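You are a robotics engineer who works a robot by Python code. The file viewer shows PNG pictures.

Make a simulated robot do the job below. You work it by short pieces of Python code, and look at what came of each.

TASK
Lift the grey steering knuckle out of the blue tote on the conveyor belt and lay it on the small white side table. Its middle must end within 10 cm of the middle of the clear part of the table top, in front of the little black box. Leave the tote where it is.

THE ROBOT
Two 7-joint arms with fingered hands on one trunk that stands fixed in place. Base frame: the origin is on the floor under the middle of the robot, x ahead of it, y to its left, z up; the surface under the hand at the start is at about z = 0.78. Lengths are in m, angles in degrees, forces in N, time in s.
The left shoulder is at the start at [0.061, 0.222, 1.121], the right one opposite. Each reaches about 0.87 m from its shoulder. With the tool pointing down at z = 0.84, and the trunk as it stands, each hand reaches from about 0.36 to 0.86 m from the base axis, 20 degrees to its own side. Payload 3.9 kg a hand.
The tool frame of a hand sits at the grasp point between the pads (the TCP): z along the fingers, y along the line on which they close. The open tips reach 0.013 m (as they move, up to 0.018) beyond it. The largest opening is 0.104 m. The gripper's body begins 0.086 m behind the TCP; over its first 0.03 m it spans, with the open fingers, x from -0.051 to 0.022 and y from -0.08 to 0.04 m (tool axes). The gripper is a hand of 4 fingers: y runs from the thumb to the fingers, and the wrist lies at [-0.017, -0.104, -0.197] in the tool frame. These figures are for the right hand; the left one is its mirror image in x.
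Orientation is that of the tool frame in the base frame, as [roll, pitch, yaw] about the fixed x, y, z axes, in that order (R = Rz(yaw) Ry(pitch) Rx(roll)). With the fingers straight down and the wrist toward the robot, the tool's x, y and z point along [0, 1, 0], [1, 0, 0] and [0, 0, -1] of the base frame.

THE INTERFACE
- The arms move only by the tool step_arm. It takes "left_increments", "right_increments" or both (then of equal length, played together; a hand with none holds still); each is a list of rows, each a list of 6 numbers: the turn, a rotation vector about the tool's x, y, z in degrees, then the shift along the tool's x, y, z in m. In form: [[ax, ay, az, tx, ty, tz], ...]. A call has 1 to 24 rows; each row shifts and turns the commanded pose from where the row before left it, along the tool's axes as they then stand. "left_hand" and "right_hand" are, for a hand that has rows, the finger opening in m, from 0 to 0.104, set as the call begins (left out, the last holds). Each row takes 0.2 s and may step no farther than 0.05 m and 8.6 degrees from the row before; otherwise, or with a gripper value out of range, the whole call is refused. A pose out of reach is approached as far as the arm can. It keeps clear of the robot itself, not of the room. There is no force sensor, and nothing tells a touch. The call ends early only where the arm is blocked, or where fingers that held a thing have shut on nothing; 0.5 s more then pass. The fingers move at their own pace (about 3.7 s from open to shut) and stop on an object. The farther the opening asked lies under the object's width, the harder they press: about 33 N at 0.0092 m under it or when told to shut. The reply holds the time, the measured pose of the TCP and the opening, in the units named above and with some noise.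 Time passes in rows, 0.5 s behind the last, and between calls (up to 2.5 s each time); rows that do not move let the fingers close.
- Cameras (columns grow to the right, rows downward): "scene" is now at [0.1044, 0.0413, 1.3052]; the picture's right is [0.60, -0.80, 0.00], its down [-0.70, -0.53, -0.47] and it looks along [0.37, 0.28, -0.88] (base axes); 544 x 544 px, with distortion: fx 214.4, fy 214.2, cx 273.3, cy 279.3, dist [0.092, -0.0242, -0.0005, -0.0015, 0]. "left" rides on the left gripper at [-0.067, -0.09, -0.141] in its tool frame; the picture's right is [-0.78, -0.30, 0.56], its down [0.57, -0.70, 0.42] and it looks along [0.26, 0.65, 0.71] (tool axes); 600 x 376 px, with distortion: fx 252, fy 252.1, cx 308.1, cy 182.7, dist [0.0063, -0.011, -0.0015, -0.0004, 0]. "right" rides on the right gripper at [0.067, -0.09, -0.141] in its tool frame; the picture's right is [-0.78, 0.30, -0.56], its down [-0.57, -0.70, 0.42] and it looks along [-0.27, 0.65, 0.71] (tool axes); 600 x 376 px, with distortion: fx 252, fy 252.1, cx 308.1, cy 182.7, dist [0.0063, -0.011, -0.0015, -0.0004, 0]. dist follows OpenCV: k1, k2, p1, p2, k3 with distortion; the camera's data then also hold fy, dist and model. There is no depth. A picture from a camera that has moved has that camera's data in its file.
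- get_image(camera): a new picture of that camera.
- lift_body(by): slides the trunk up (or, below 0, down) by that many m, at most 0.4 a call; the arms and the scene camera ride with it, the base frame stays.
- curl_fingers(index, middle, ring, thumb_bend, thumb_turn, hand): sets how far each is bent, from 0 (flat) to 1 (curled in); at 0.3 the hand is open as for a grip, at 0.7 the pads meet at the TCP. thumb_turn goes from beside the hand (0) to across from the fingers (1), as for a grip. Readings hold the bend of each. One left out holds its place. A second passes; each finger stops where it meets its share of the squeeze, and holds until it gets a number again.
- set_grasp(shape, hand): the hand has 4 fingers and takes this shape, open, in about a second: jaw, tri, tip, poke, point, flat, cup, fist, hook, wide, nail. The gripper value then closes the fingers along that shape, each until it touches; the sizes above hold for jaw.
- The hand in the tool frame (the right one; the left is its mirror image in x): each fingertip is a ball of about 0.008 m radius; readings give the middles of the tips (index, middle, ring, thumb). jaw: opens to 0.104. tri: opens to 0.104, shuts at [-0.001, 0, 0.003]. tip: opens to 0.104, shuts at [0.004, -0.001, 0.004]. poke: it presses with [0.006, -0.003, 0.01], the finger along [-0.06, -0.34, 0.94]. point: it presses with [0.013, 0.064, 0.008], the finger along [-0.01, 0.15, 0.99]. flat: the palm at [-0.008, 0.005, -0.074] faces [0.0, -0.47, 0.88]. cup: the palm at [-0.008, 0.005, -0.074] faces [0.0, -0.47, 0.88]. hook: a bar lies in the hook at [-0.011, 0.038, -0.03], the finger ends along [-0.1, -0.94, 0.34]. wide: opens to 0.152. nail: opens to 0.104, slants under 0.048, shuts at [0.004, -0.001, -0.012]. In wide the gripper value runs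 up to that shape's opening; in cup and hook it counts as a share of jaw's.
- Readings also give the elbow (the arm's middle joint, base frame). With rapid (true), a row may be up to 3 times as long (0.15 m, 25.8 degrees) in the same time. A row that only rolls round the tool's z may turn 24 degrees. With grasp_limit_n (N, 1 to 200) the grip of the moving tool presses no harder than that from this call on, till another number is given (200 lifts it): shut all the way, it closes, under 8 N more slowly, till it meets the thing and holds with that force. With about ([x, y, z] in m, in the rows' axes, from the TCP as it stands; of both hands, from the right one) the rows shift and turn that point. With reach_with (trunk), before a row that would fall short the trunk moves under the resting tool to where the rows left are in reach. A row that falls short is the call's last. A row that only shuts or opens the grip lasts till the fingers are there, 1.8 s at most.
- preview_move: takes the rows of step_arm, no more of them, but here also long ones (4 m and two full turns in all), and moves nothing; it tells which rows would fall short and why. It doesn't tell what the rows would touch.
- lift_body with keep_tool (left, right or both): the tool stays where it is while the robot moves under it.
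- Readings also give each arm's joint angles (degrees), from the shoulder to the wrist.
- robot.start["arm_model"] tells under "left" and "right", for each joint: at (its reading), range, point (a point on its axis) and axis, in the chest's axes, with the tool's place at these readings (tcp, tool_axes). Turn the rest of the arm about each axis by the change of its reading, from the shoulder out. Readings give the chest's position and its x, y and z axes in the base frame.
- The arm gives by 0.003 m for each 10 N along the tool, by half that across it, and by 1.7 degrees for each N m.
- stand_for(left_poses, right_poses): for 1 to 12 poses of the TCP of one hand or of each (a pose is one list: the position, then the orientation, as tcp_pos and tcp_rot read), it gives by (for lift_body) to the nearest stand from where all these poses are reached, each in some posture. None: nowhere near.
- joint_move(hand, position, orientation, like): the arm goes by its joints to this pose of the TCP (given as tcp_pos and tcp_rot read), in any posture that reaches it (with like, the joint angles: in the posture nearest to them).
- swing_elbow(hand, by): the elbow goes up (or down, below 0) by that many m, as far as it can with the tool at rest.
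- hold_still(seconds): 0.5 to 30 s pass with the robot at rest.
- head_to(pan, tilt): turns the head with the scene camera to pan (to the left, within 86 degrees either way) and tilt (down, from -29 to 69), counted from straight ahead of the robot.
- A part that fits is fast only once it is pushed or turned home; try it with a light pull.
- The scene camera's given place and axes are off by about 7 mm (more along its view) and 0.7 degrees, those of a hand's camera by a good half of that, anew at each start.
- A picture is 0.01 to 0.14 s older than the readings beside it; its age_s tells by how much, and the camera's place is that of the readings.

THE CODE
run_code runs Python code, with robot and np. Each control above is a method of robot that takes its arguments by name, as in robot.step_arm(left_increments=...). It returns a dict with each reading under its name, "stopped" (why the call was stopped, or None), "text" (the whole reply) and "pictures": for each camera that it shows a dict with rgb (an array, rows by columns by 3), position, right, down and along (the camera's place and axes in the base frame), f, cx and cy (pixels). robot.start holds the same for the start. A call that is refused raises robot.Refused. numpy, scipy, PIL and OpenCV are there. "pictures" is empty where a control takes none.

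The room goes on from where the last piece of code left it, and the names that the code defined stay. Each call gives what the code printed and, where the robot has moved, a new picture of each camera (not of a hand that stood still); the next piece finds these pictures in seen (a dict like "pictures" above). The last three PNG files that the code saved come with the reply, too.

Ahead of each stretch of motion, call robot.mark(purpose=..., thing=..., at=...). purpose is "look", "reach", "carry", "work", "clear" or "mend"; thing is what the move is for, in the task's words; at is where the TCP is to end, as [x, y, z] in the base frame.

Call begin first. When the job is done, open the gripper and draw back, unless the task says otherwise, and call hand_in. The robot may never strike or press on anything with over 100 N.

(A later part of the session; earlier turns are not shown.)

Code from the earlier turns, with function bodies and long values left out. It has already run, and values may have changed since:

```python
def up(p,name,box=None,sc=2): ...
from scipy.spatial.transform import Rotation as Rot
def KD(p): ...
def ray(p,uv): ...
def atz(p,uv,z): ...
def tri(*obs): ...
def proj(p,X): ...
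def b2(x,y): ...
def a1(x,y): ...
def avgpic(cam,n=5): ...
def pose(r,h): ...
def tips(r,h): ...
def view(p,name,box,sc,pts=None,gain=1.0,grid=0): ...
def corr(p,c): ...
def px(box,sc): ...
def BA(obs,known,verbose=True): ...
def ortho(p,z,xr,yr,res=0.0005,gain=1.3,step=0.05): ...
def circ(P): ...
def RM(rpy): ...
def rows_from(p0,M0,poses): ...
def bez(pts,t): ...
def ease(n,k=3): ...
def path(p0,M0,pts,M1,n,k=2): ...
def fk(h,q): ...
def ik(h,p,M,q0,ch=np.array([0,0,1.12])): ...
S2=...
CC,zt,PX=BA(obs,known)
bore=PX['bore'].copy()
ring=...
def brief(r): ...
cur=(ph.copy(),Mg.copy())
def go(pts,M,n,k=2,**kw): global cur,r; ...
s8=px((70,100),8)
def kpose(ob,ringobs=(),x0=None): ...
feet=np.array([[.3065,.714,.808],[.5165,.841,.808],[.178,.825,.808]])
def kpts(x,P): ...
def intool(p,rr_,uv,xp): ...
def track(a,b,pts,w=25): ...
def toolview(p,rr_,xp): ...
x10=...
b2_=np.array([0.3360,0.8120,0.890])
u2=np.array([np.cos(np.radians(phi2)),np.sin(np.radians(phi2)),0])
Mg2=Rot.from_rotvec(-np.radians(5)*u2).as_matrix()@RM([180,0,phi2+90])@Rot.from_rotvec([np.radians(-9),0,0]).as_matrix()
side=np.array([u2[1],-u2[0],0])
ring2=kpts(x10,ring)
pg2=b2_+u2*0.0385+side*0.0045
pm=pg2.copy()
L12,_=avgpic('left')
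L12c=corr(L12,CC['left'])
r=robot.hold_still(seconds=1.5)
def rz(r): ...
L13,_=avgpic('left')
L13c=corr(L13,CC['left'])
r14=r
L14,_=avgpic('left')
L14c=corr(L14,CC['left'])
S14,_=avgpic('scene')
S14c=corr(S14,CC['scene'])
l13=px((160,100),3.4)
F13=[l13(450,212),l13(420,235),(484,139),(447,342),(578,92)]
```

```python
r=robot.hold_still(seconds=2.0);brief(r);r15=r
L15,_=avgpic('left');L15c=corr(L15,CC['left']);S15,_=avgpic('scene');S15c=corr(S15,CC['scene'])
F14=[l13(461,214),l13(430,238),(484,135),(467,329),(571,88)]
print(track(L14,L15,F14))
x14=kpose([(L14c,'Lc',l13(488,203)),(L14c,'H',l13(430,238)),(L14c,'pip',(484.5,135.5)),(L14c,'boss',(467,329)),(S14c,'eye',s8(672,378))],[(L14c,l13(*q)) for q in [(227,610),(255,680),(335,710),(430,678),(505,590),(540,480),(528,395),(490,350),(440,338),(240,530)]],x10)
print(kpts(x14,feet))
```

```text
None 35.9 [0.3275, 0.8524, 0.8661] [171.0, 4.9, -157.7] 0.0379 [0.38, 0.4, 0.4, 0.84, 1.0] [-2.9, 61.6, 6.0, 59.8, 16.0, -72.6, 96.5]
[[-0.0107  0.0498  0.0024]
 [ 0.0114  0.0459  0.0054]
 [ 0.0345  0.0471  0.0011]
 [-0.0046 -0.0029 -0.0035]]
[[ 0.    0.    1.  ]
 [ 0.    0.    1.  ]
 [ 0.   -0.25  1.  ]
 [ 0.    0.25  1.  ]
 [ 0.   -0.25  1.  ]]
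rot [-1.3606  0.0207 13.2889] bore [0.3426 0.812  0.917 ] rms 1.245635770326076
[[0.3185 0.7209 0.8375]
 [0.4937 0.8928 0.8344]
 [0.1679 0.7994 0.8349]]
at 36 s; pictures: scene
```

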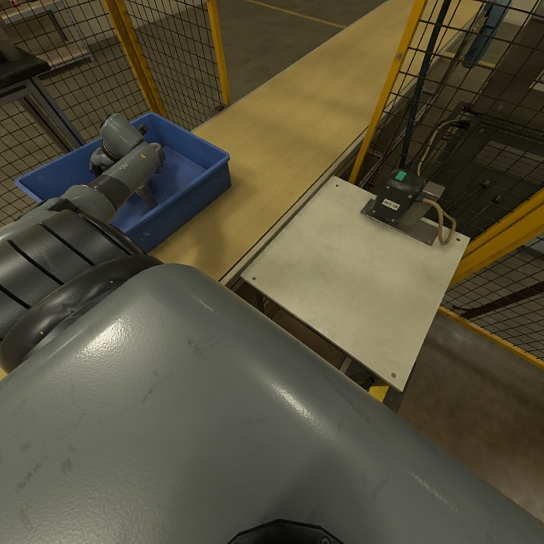

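```python
Rz=Rot.from_euler('z',-103,degrees=True).as_matrix();Mp=Rz@Mg2
mid0=np.array([.353,.812,.86]);off=kpts(x14,mid0[None])[0]-np.array(r14['left_tcp_pos'])
target=np.array([.546,.068,0]);pp=target-Rz@off;pp[2]=0.90
top=np.array([pg2[0]+.015,pg2[1]-.025,1.01])
p1=path(cur[0],cur[1],[cur[0]+[0,0,.09],top],Mg2,9,2)
p2=path(top,Mg2,[[.50,.70,1.03],[.60,.25,1.04],pp],Mp,24,3)
rows2=np.array(rows_from(top,Mg2,p2));print(pp,np.linalg.norm(rows2[:,3:],axis=1).max(),np.linalg.norm(rows2[:,:3],axis=1).max())
ft=(kpts(x14,feet)-cur[0])@Mg2
for p_,M_ in p2[::3]: print(p_,(ft@M_.T+p_).round(3).tolist())
a=robot.preview_move(left_increments=rows_from(cur[0],cur[1],[p1[-1]]+p2[1::2]+[(np.r_[pp[:2],.81],Mp)]))['text'];print(a)
assert a.startswith('every') and np.linalg.norm(rows2[:,3:],axis=1).max()<.05
assert all(((f[:,1]<.53)|(f[:,2]>.955)).all() for f in [ft@M_.T+p_ for p_,M_ in p2])
robot.mark(purpose="carry",thing="grey steering knuckle",at=[float(pp[0]),float(pp[1]),0.811])
go([cur[0]+[0,0,.09],top],Mg2,9,2)
Lx=robot.get_image(camera='left')['pictures']['left'];tr=track(L14,Lx,F14);print(tr)
if r['stopped'] is None and np.abs(tr[:,:2]).max()<4:
    go([[.50,.70,1.03],[.60,.25,1.04],pp],Mp,24,3)
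    L16,_=avgpic('left');S16,_=avgpic('scene');print(track(L14,L16,F14),r['chest axes'])
    S16c=corr(S16,CC['scene']);view(S16c,'a.png',(220,130,480,400),4,None,1.2,20)
```

```text
[0.5729 0.077  0.9   ] 0.03933521557379824 4.904761904761919
[0.348  0.8181 1.0109] [[0.338, 0.69, 0.973], [0.517, 0.858, 0.97], [0.189, 0.772, 0.971]]
[0.4057 0.7517 1.0176] [[0.372, 0.628, 0.98], [0.579, 0.758, 0.977], [0.241, 0.736, 0.978]]
[0.4626 0.6486 1.0215] [[0.398, 0.537, 0.984], [0.632, 0.611, 0.981], [0.3, 0.676, 0.981]]
[0.5054 0.5387 1.0195] [[0.415, 0.447, 0.982], [0.66, 0.459, 0.979], [0.355, 0.606, 0.979]]
[0.538  0.4256 1.0108] [[0.427, 0.36, 0.973], [0.667, 0.31, 0.97], [0.409, 0.529, 0.971]]
[0.5616 0.3114 0.9935] [[0.438, 0.276, 0.956], [0.657, 0.166, 0.953], [0.463, 0.444, 0.953]]
[0.5753 0.1982 0.9634] [[0.447, 0.196, 0.926], [0.631, 0.034, 0.923], [0.514, 0.352, 0.923]]
[0.5757 0.1008 0.9172] [[0.45, 0.128, 0.88], [0.591, -0.072, 0.877], [0.552, 0.264, 0.877]]
every row is in reach
left fingertips at the last pose, as now bent (base frame): [[0.625, 0.076, 0.813], [0.618, 0.096, 0.808], [0.614, 0.119, 0.81], [0.571, 0.073, 0.809]]
None 38.1 [0.342, 0.8289, 1.0009] [171.3, 4.6, -157.6] 0.0379 [0.38, 0.4, 0.4, 0.84, 1.0] [-7.2, 69.2, 17.9, 75.8, 21.3, -90.2, 90.6]
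[[-0.0107  0.0498  0.0024]
 [ 0.0114  0.0459  0.0054]
 [ 0.0345  0.0471  0.0011]
 [-0.0046 -0.0029 -0.0035]]
[[ 0.    0.    1.  ]
 [ 0.    0.    1.  ]
 [ 0.   -0.25  1.  ]
 [ 0.5   0.    1.  ]
 [-0.25  0.    0.99]]
None 43.4 [0.5739, 0.077, 0.8929] [169.8, 5.3, 99.2] 0.0379 [0.39, 0.41, 0.4, 0.84, 1.0] [30.0, 38.6, -56.0, 113.0, 0.6, -78.3, 81.1]
[[-0.0107  0.0498  0.0024]
 [ 0.0114  0.0459  0.0054]
 [ 0.0345  0.0471  0.0011]
 [-0.0061 -0.0028 -0.0034]]
[[ 0.    0.25  0.91]
 [-7.5   7.    0.86]
 [-3.75 -2.    0.76]
 [20.    9.75  0.55]
 [-0.25  0.    0.98]] [[1.0, 0.0001, -0.0038], [-0.0001, 1.0, -0.0006], [0.0038, 0.0006, 1.0]]
at 43 s; pictures: scene, right, left, a.png
```

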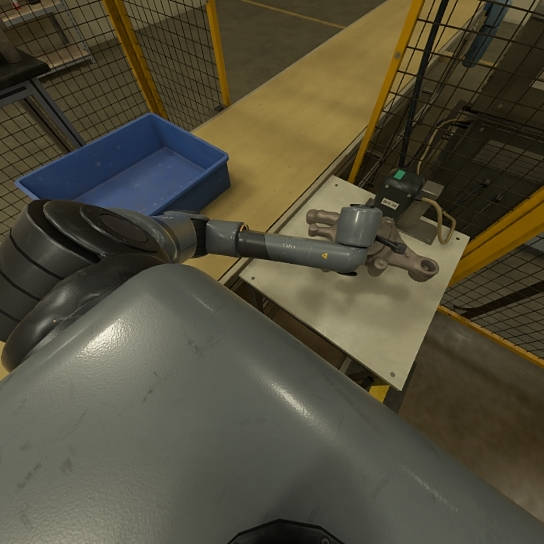

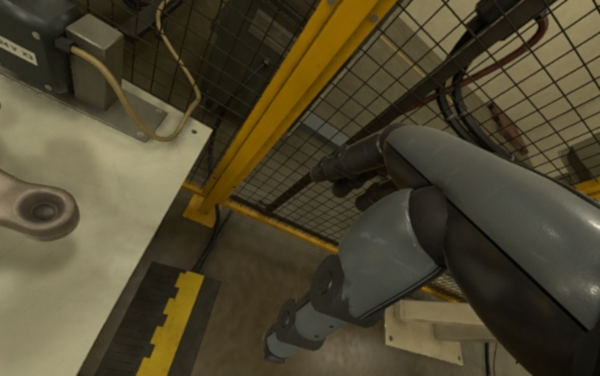

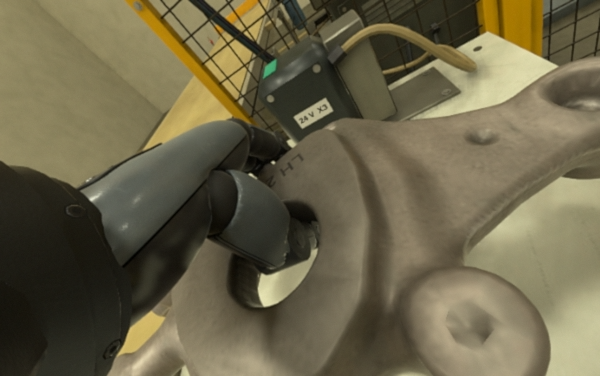

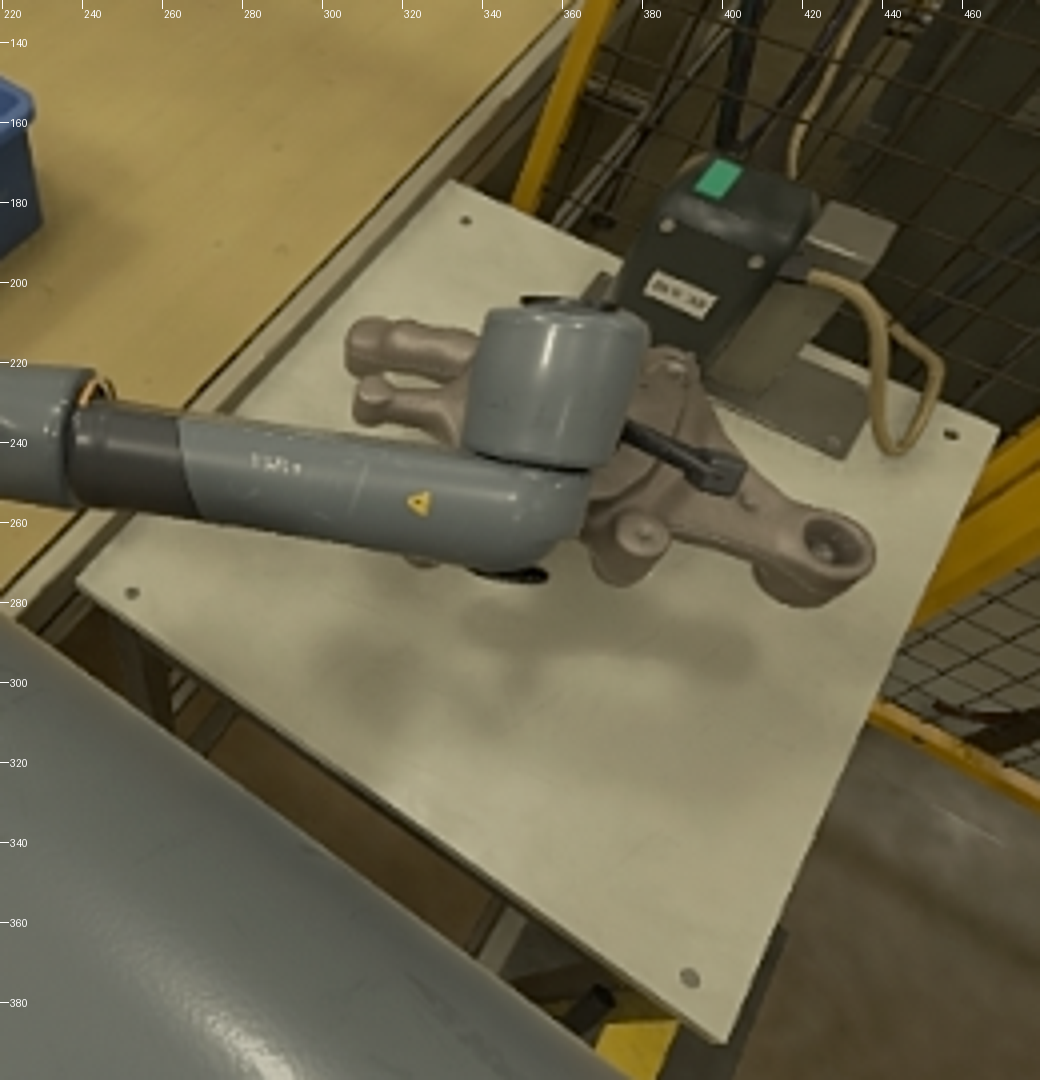

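```python
ps=[(np.r_[pp[:2],z],Mp) for z in (.892,.877,.860,.845,.834,.826,.821,.817,.814,.812)]
r=robot.step_arm(left_increments=rows_from(cur[0],cur[1],ps));cur=ps[-1];brief(r);print(r['chest axes'],r['chest position'])
```

```text
None 45.9 [0.5755, 0.0766, 0.8142] [170.4, 4.8, 99.2] 0.0382 [0.38, 0.41, 0.4, 0.84, 1.0] [26.8, 35.5, -60.4, 101.7, -5.6, -68.7, 85.2]
[[-0.0107  0.0498  0.0024]
 [ 0.0114  0.0459  0.0054]
 [ 0.0345  0.0471  0.0011]
 [-0.0061 -0.0017 -0.0033]]
[[1.0, 0.0, -0.002], [0.0, 1.0, -0.0001], [0.002, 0.0001, 1.0]] [0.0027, -0.0004, 1.2192]
at 46 s; pictures: scene, left
```

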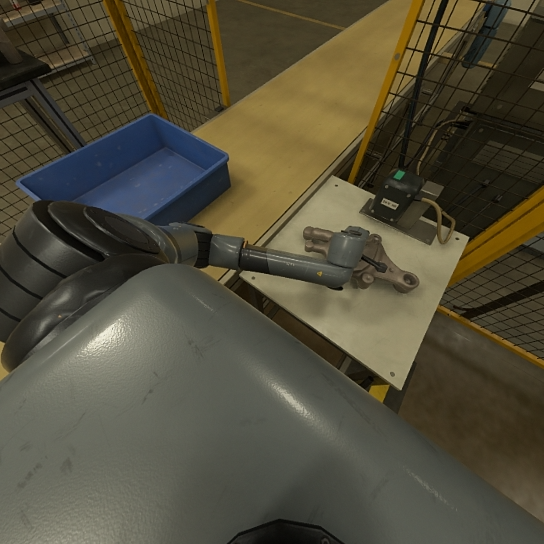

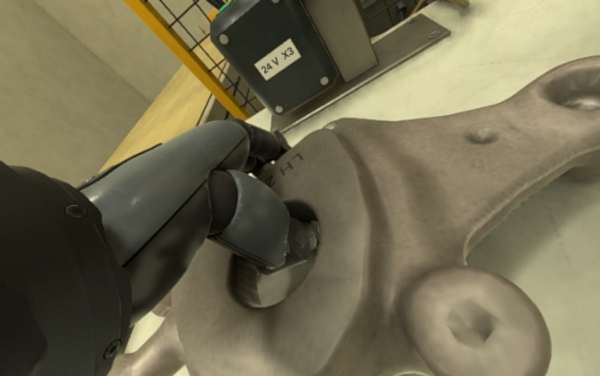

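```python
r17=r
P14,M14=pose(r14,'left');P17,M17=pose(r17,'left')
b3=M17@M14.T@(bore+x14[3:]-P14)+P17;print('bore',b3)
robot.mark(purpose="clear",thing="grey steering knuckle",at=[0.50,0.22,1.03])
r=robot.curl_fingers(hand='left',index=0.16,middle=0.16,ring=0.18,thumb_bend=0.5);brief(r)
print(tips(r,'left'),r['chest axes'])
L18,_=avgpic('left');L18c=corr(L18,CC['left'])
ring3=ring[:12]-bore+b3
view(L18c,'a.png',(160,100,480,376),3.4,np.vstack([ring3,tips(r,'left')]),1.4,20)
```

```text
bore [0.5319 0.0701 0.8645]
None 47.2 [0.574, 0.0766, 0.8093] [171.0, 4.9, 99.4] 0.1 [0.17, 0.16, 0.18, 0.39, 1.0] [26.7, 35.1, -60.5, 100.8, -5.3, -68.1, 85.1]
[[-0.0144  0.0787 -0.0068]
 [ 0.0114  0.0831 -0.0025]
 [ 0.0357  0.0755 -0.0057]
 [ 0.0046 -0.0349  0.002 ]]
[[0.6517 0.0766 0.8295]
 [0.6525 0.1025 0.8237]
 [0.6406 0.1252 0.8236]
 [0.5397 0.0749 0.8015]] [[1.0, 0.0, -0.0001], [0.0, 1.0, 0.0001], [0.0001, -0.0001, 1.0]]
at 47 s; pictures: scene, left, a.png
```

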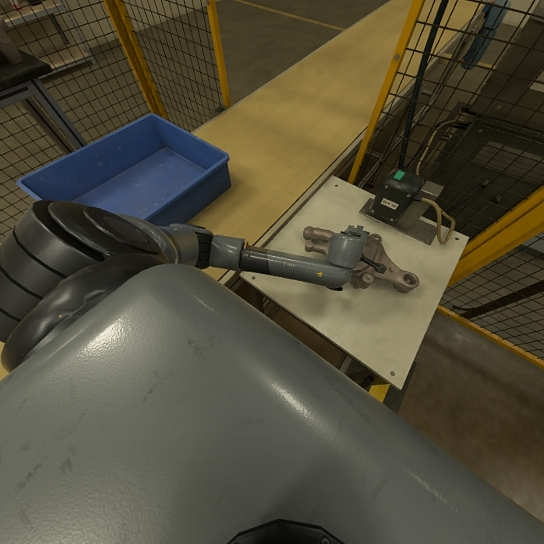

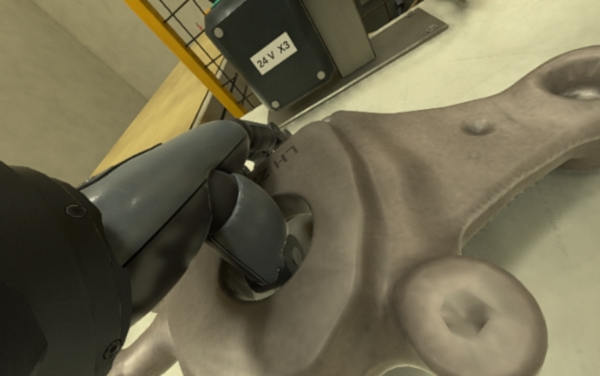

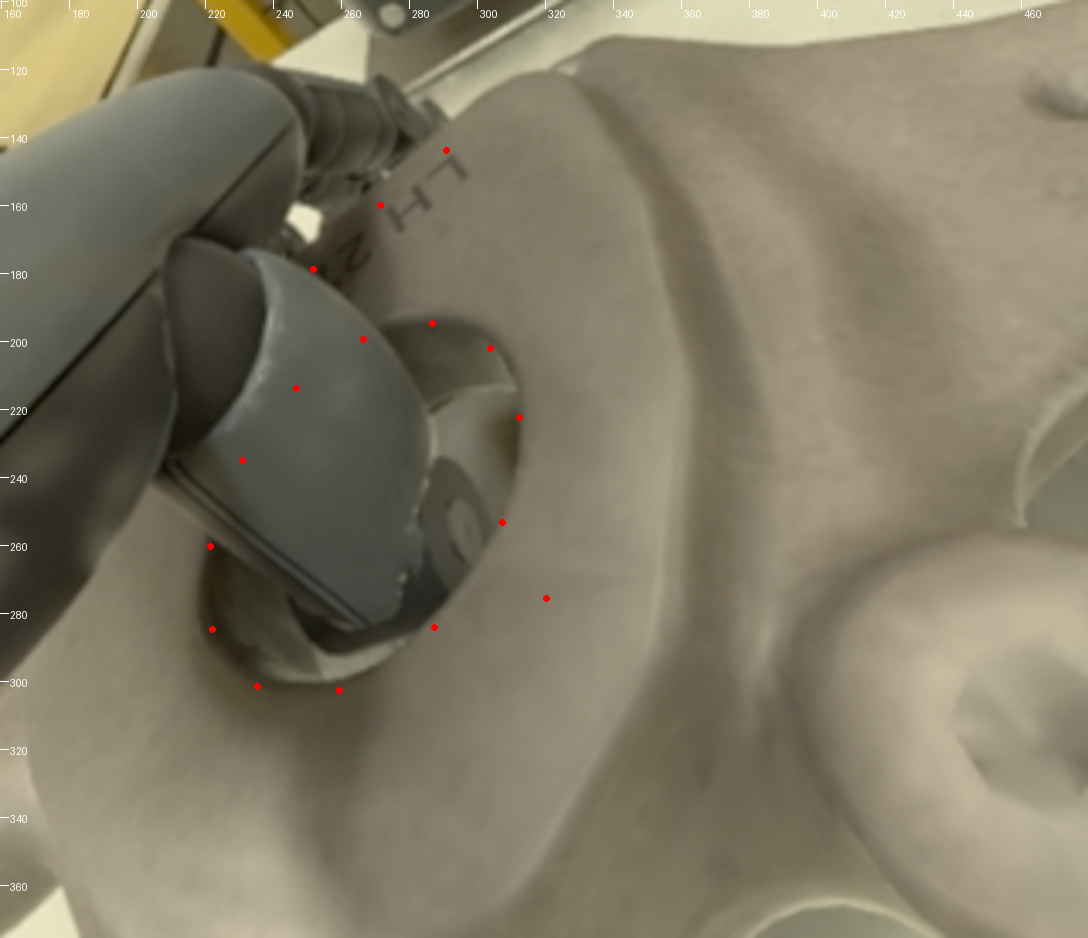

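```python
robot.mark(purpose="clear",thing="grey steering knuckle",at=[0.48,0.34,1.03])
ps=[(np.r_[pp[:2],z],Mp) for z in (.821,.836,.855,.877,.902)]
Me=RM([175,0,105]);p_=ps[-1][0];rv=Rot.from_matrix(Mp.T@Me).as_rotvec()
for t in (.09,.18,.27,.36,.45,.54,.63,.72,.81,.89,.96,1.0):
    ps.append((bez([p_,p_+[0,0,.1],[.52,.21,1.03],[.48,.34,1.03]],t),Mp@Rot.from_rotvec(rv*t).as_matrix()))
rows=rows_from(cur[0],cur[1],ps)
a=robot.preview_move(left_increments=rows)['text'];print(a);assert a.startswith('every')
r=robot.step_arm(left_increments=rows);cur=ps[-1];brief(r)
S19,_=avgpic('scene');S19c=corr(S19,CC['scene'])
view(S19c,'a.png',(220,130,480,400),4,np.array([[.546,.068,.78],[.546,.068,.862]]),1.2,20)
ortho(S19c,.862,(0.35,.75),(-.18,.3),.0005).save('b.png')
print('tote shift px',track(S2,S19,[(227,157),(151,114),(230,185)],15))
```

```text
every row is in reach
left fingertips at the last pose, as now bent (base frame): [[0.559, 0.346, 1.042], [0.558, 0.372, 1.038], [0.544, 0.394, 1.041], [0.446, 0.336, 1.023]]
None 51.0 [0.4799, 0.3396, 1.0276] [175.0, -0.1, 104.8] 0.0989 [0.17, 0.16, 0.18, 0.39, 1.0] [-8.3, 66.1, 3.5, 140.6, 35.7, -81.4, 56.2]
[[-0.0144  0.0787 -0.0068]
 [ 0.0114  0.0831 -0.0025]
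 [ 0.0357  0.0755 -0.0057]
 [ 0.0043 -0.0333  0.0019]]
tote shift px [[  3.25 -16.25   0.39]
 [  0.     0.     0.98]
 [ 20.     9.25   0.83]]
at 51 s; pictures: scene, left, a.png, b.png
```

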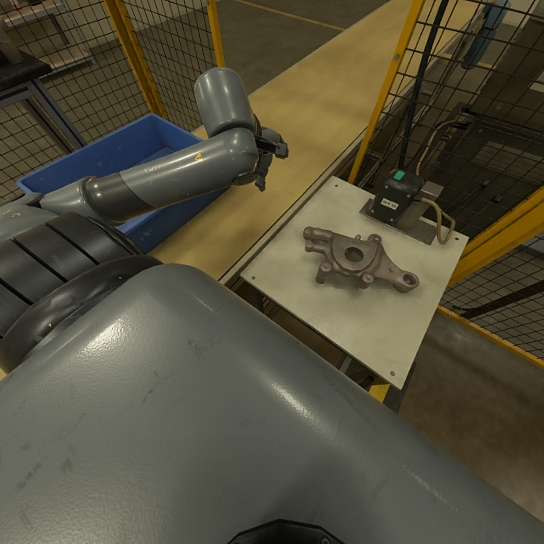

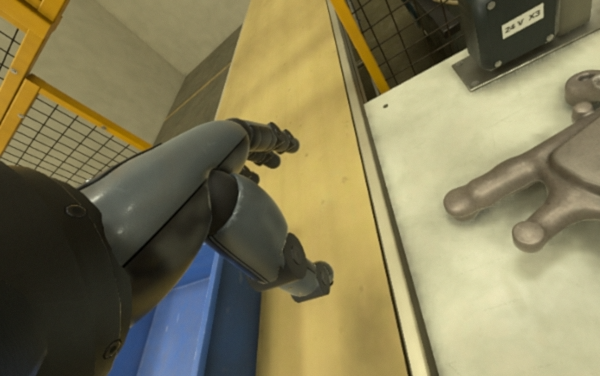

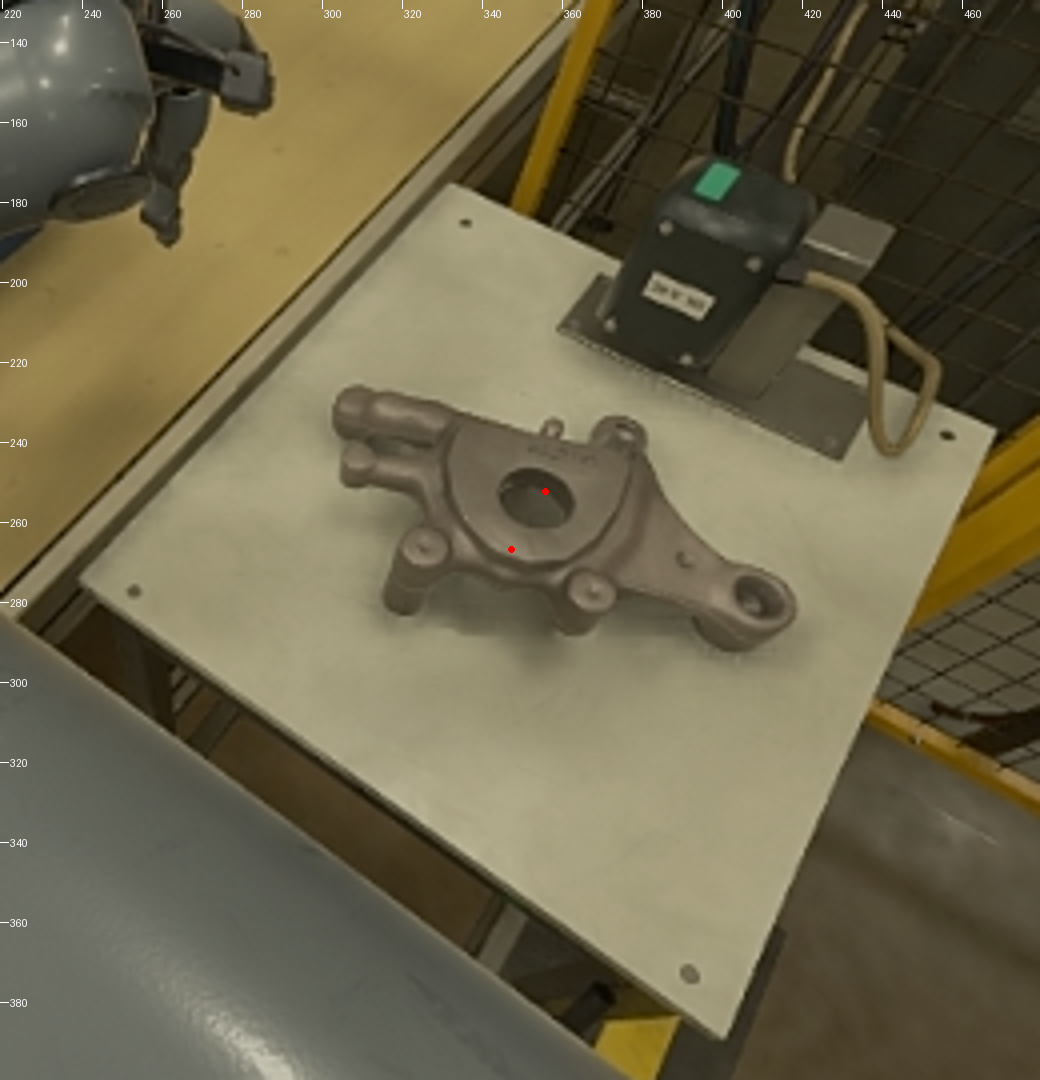

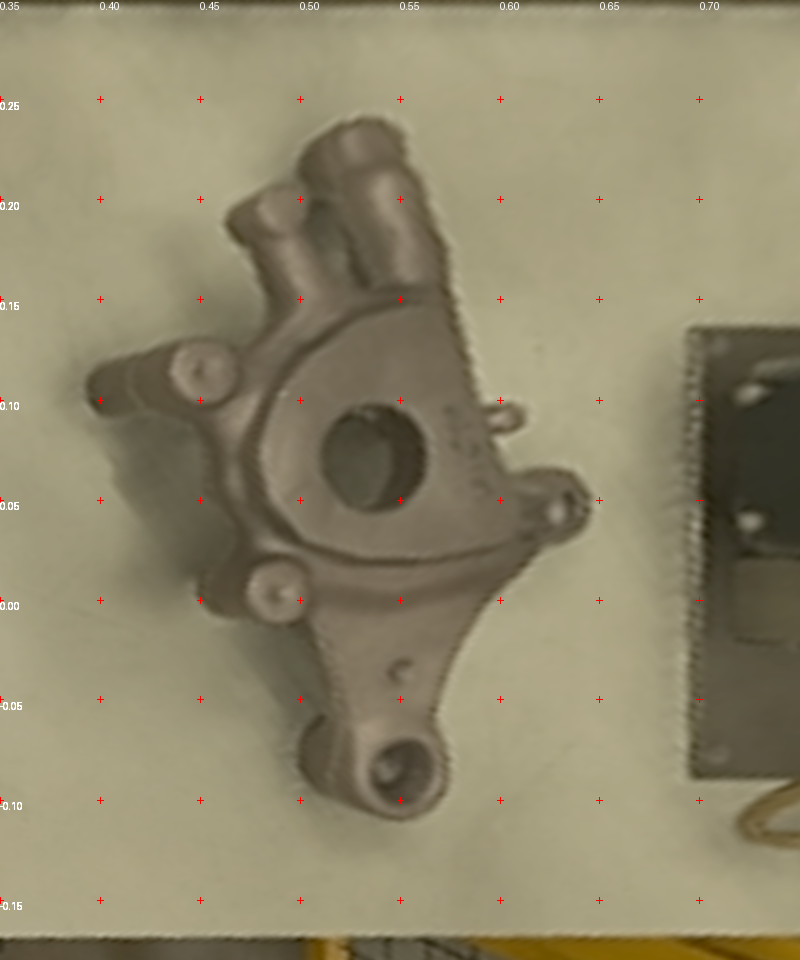

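Request:
hand_in()

```text
Handed in.
```

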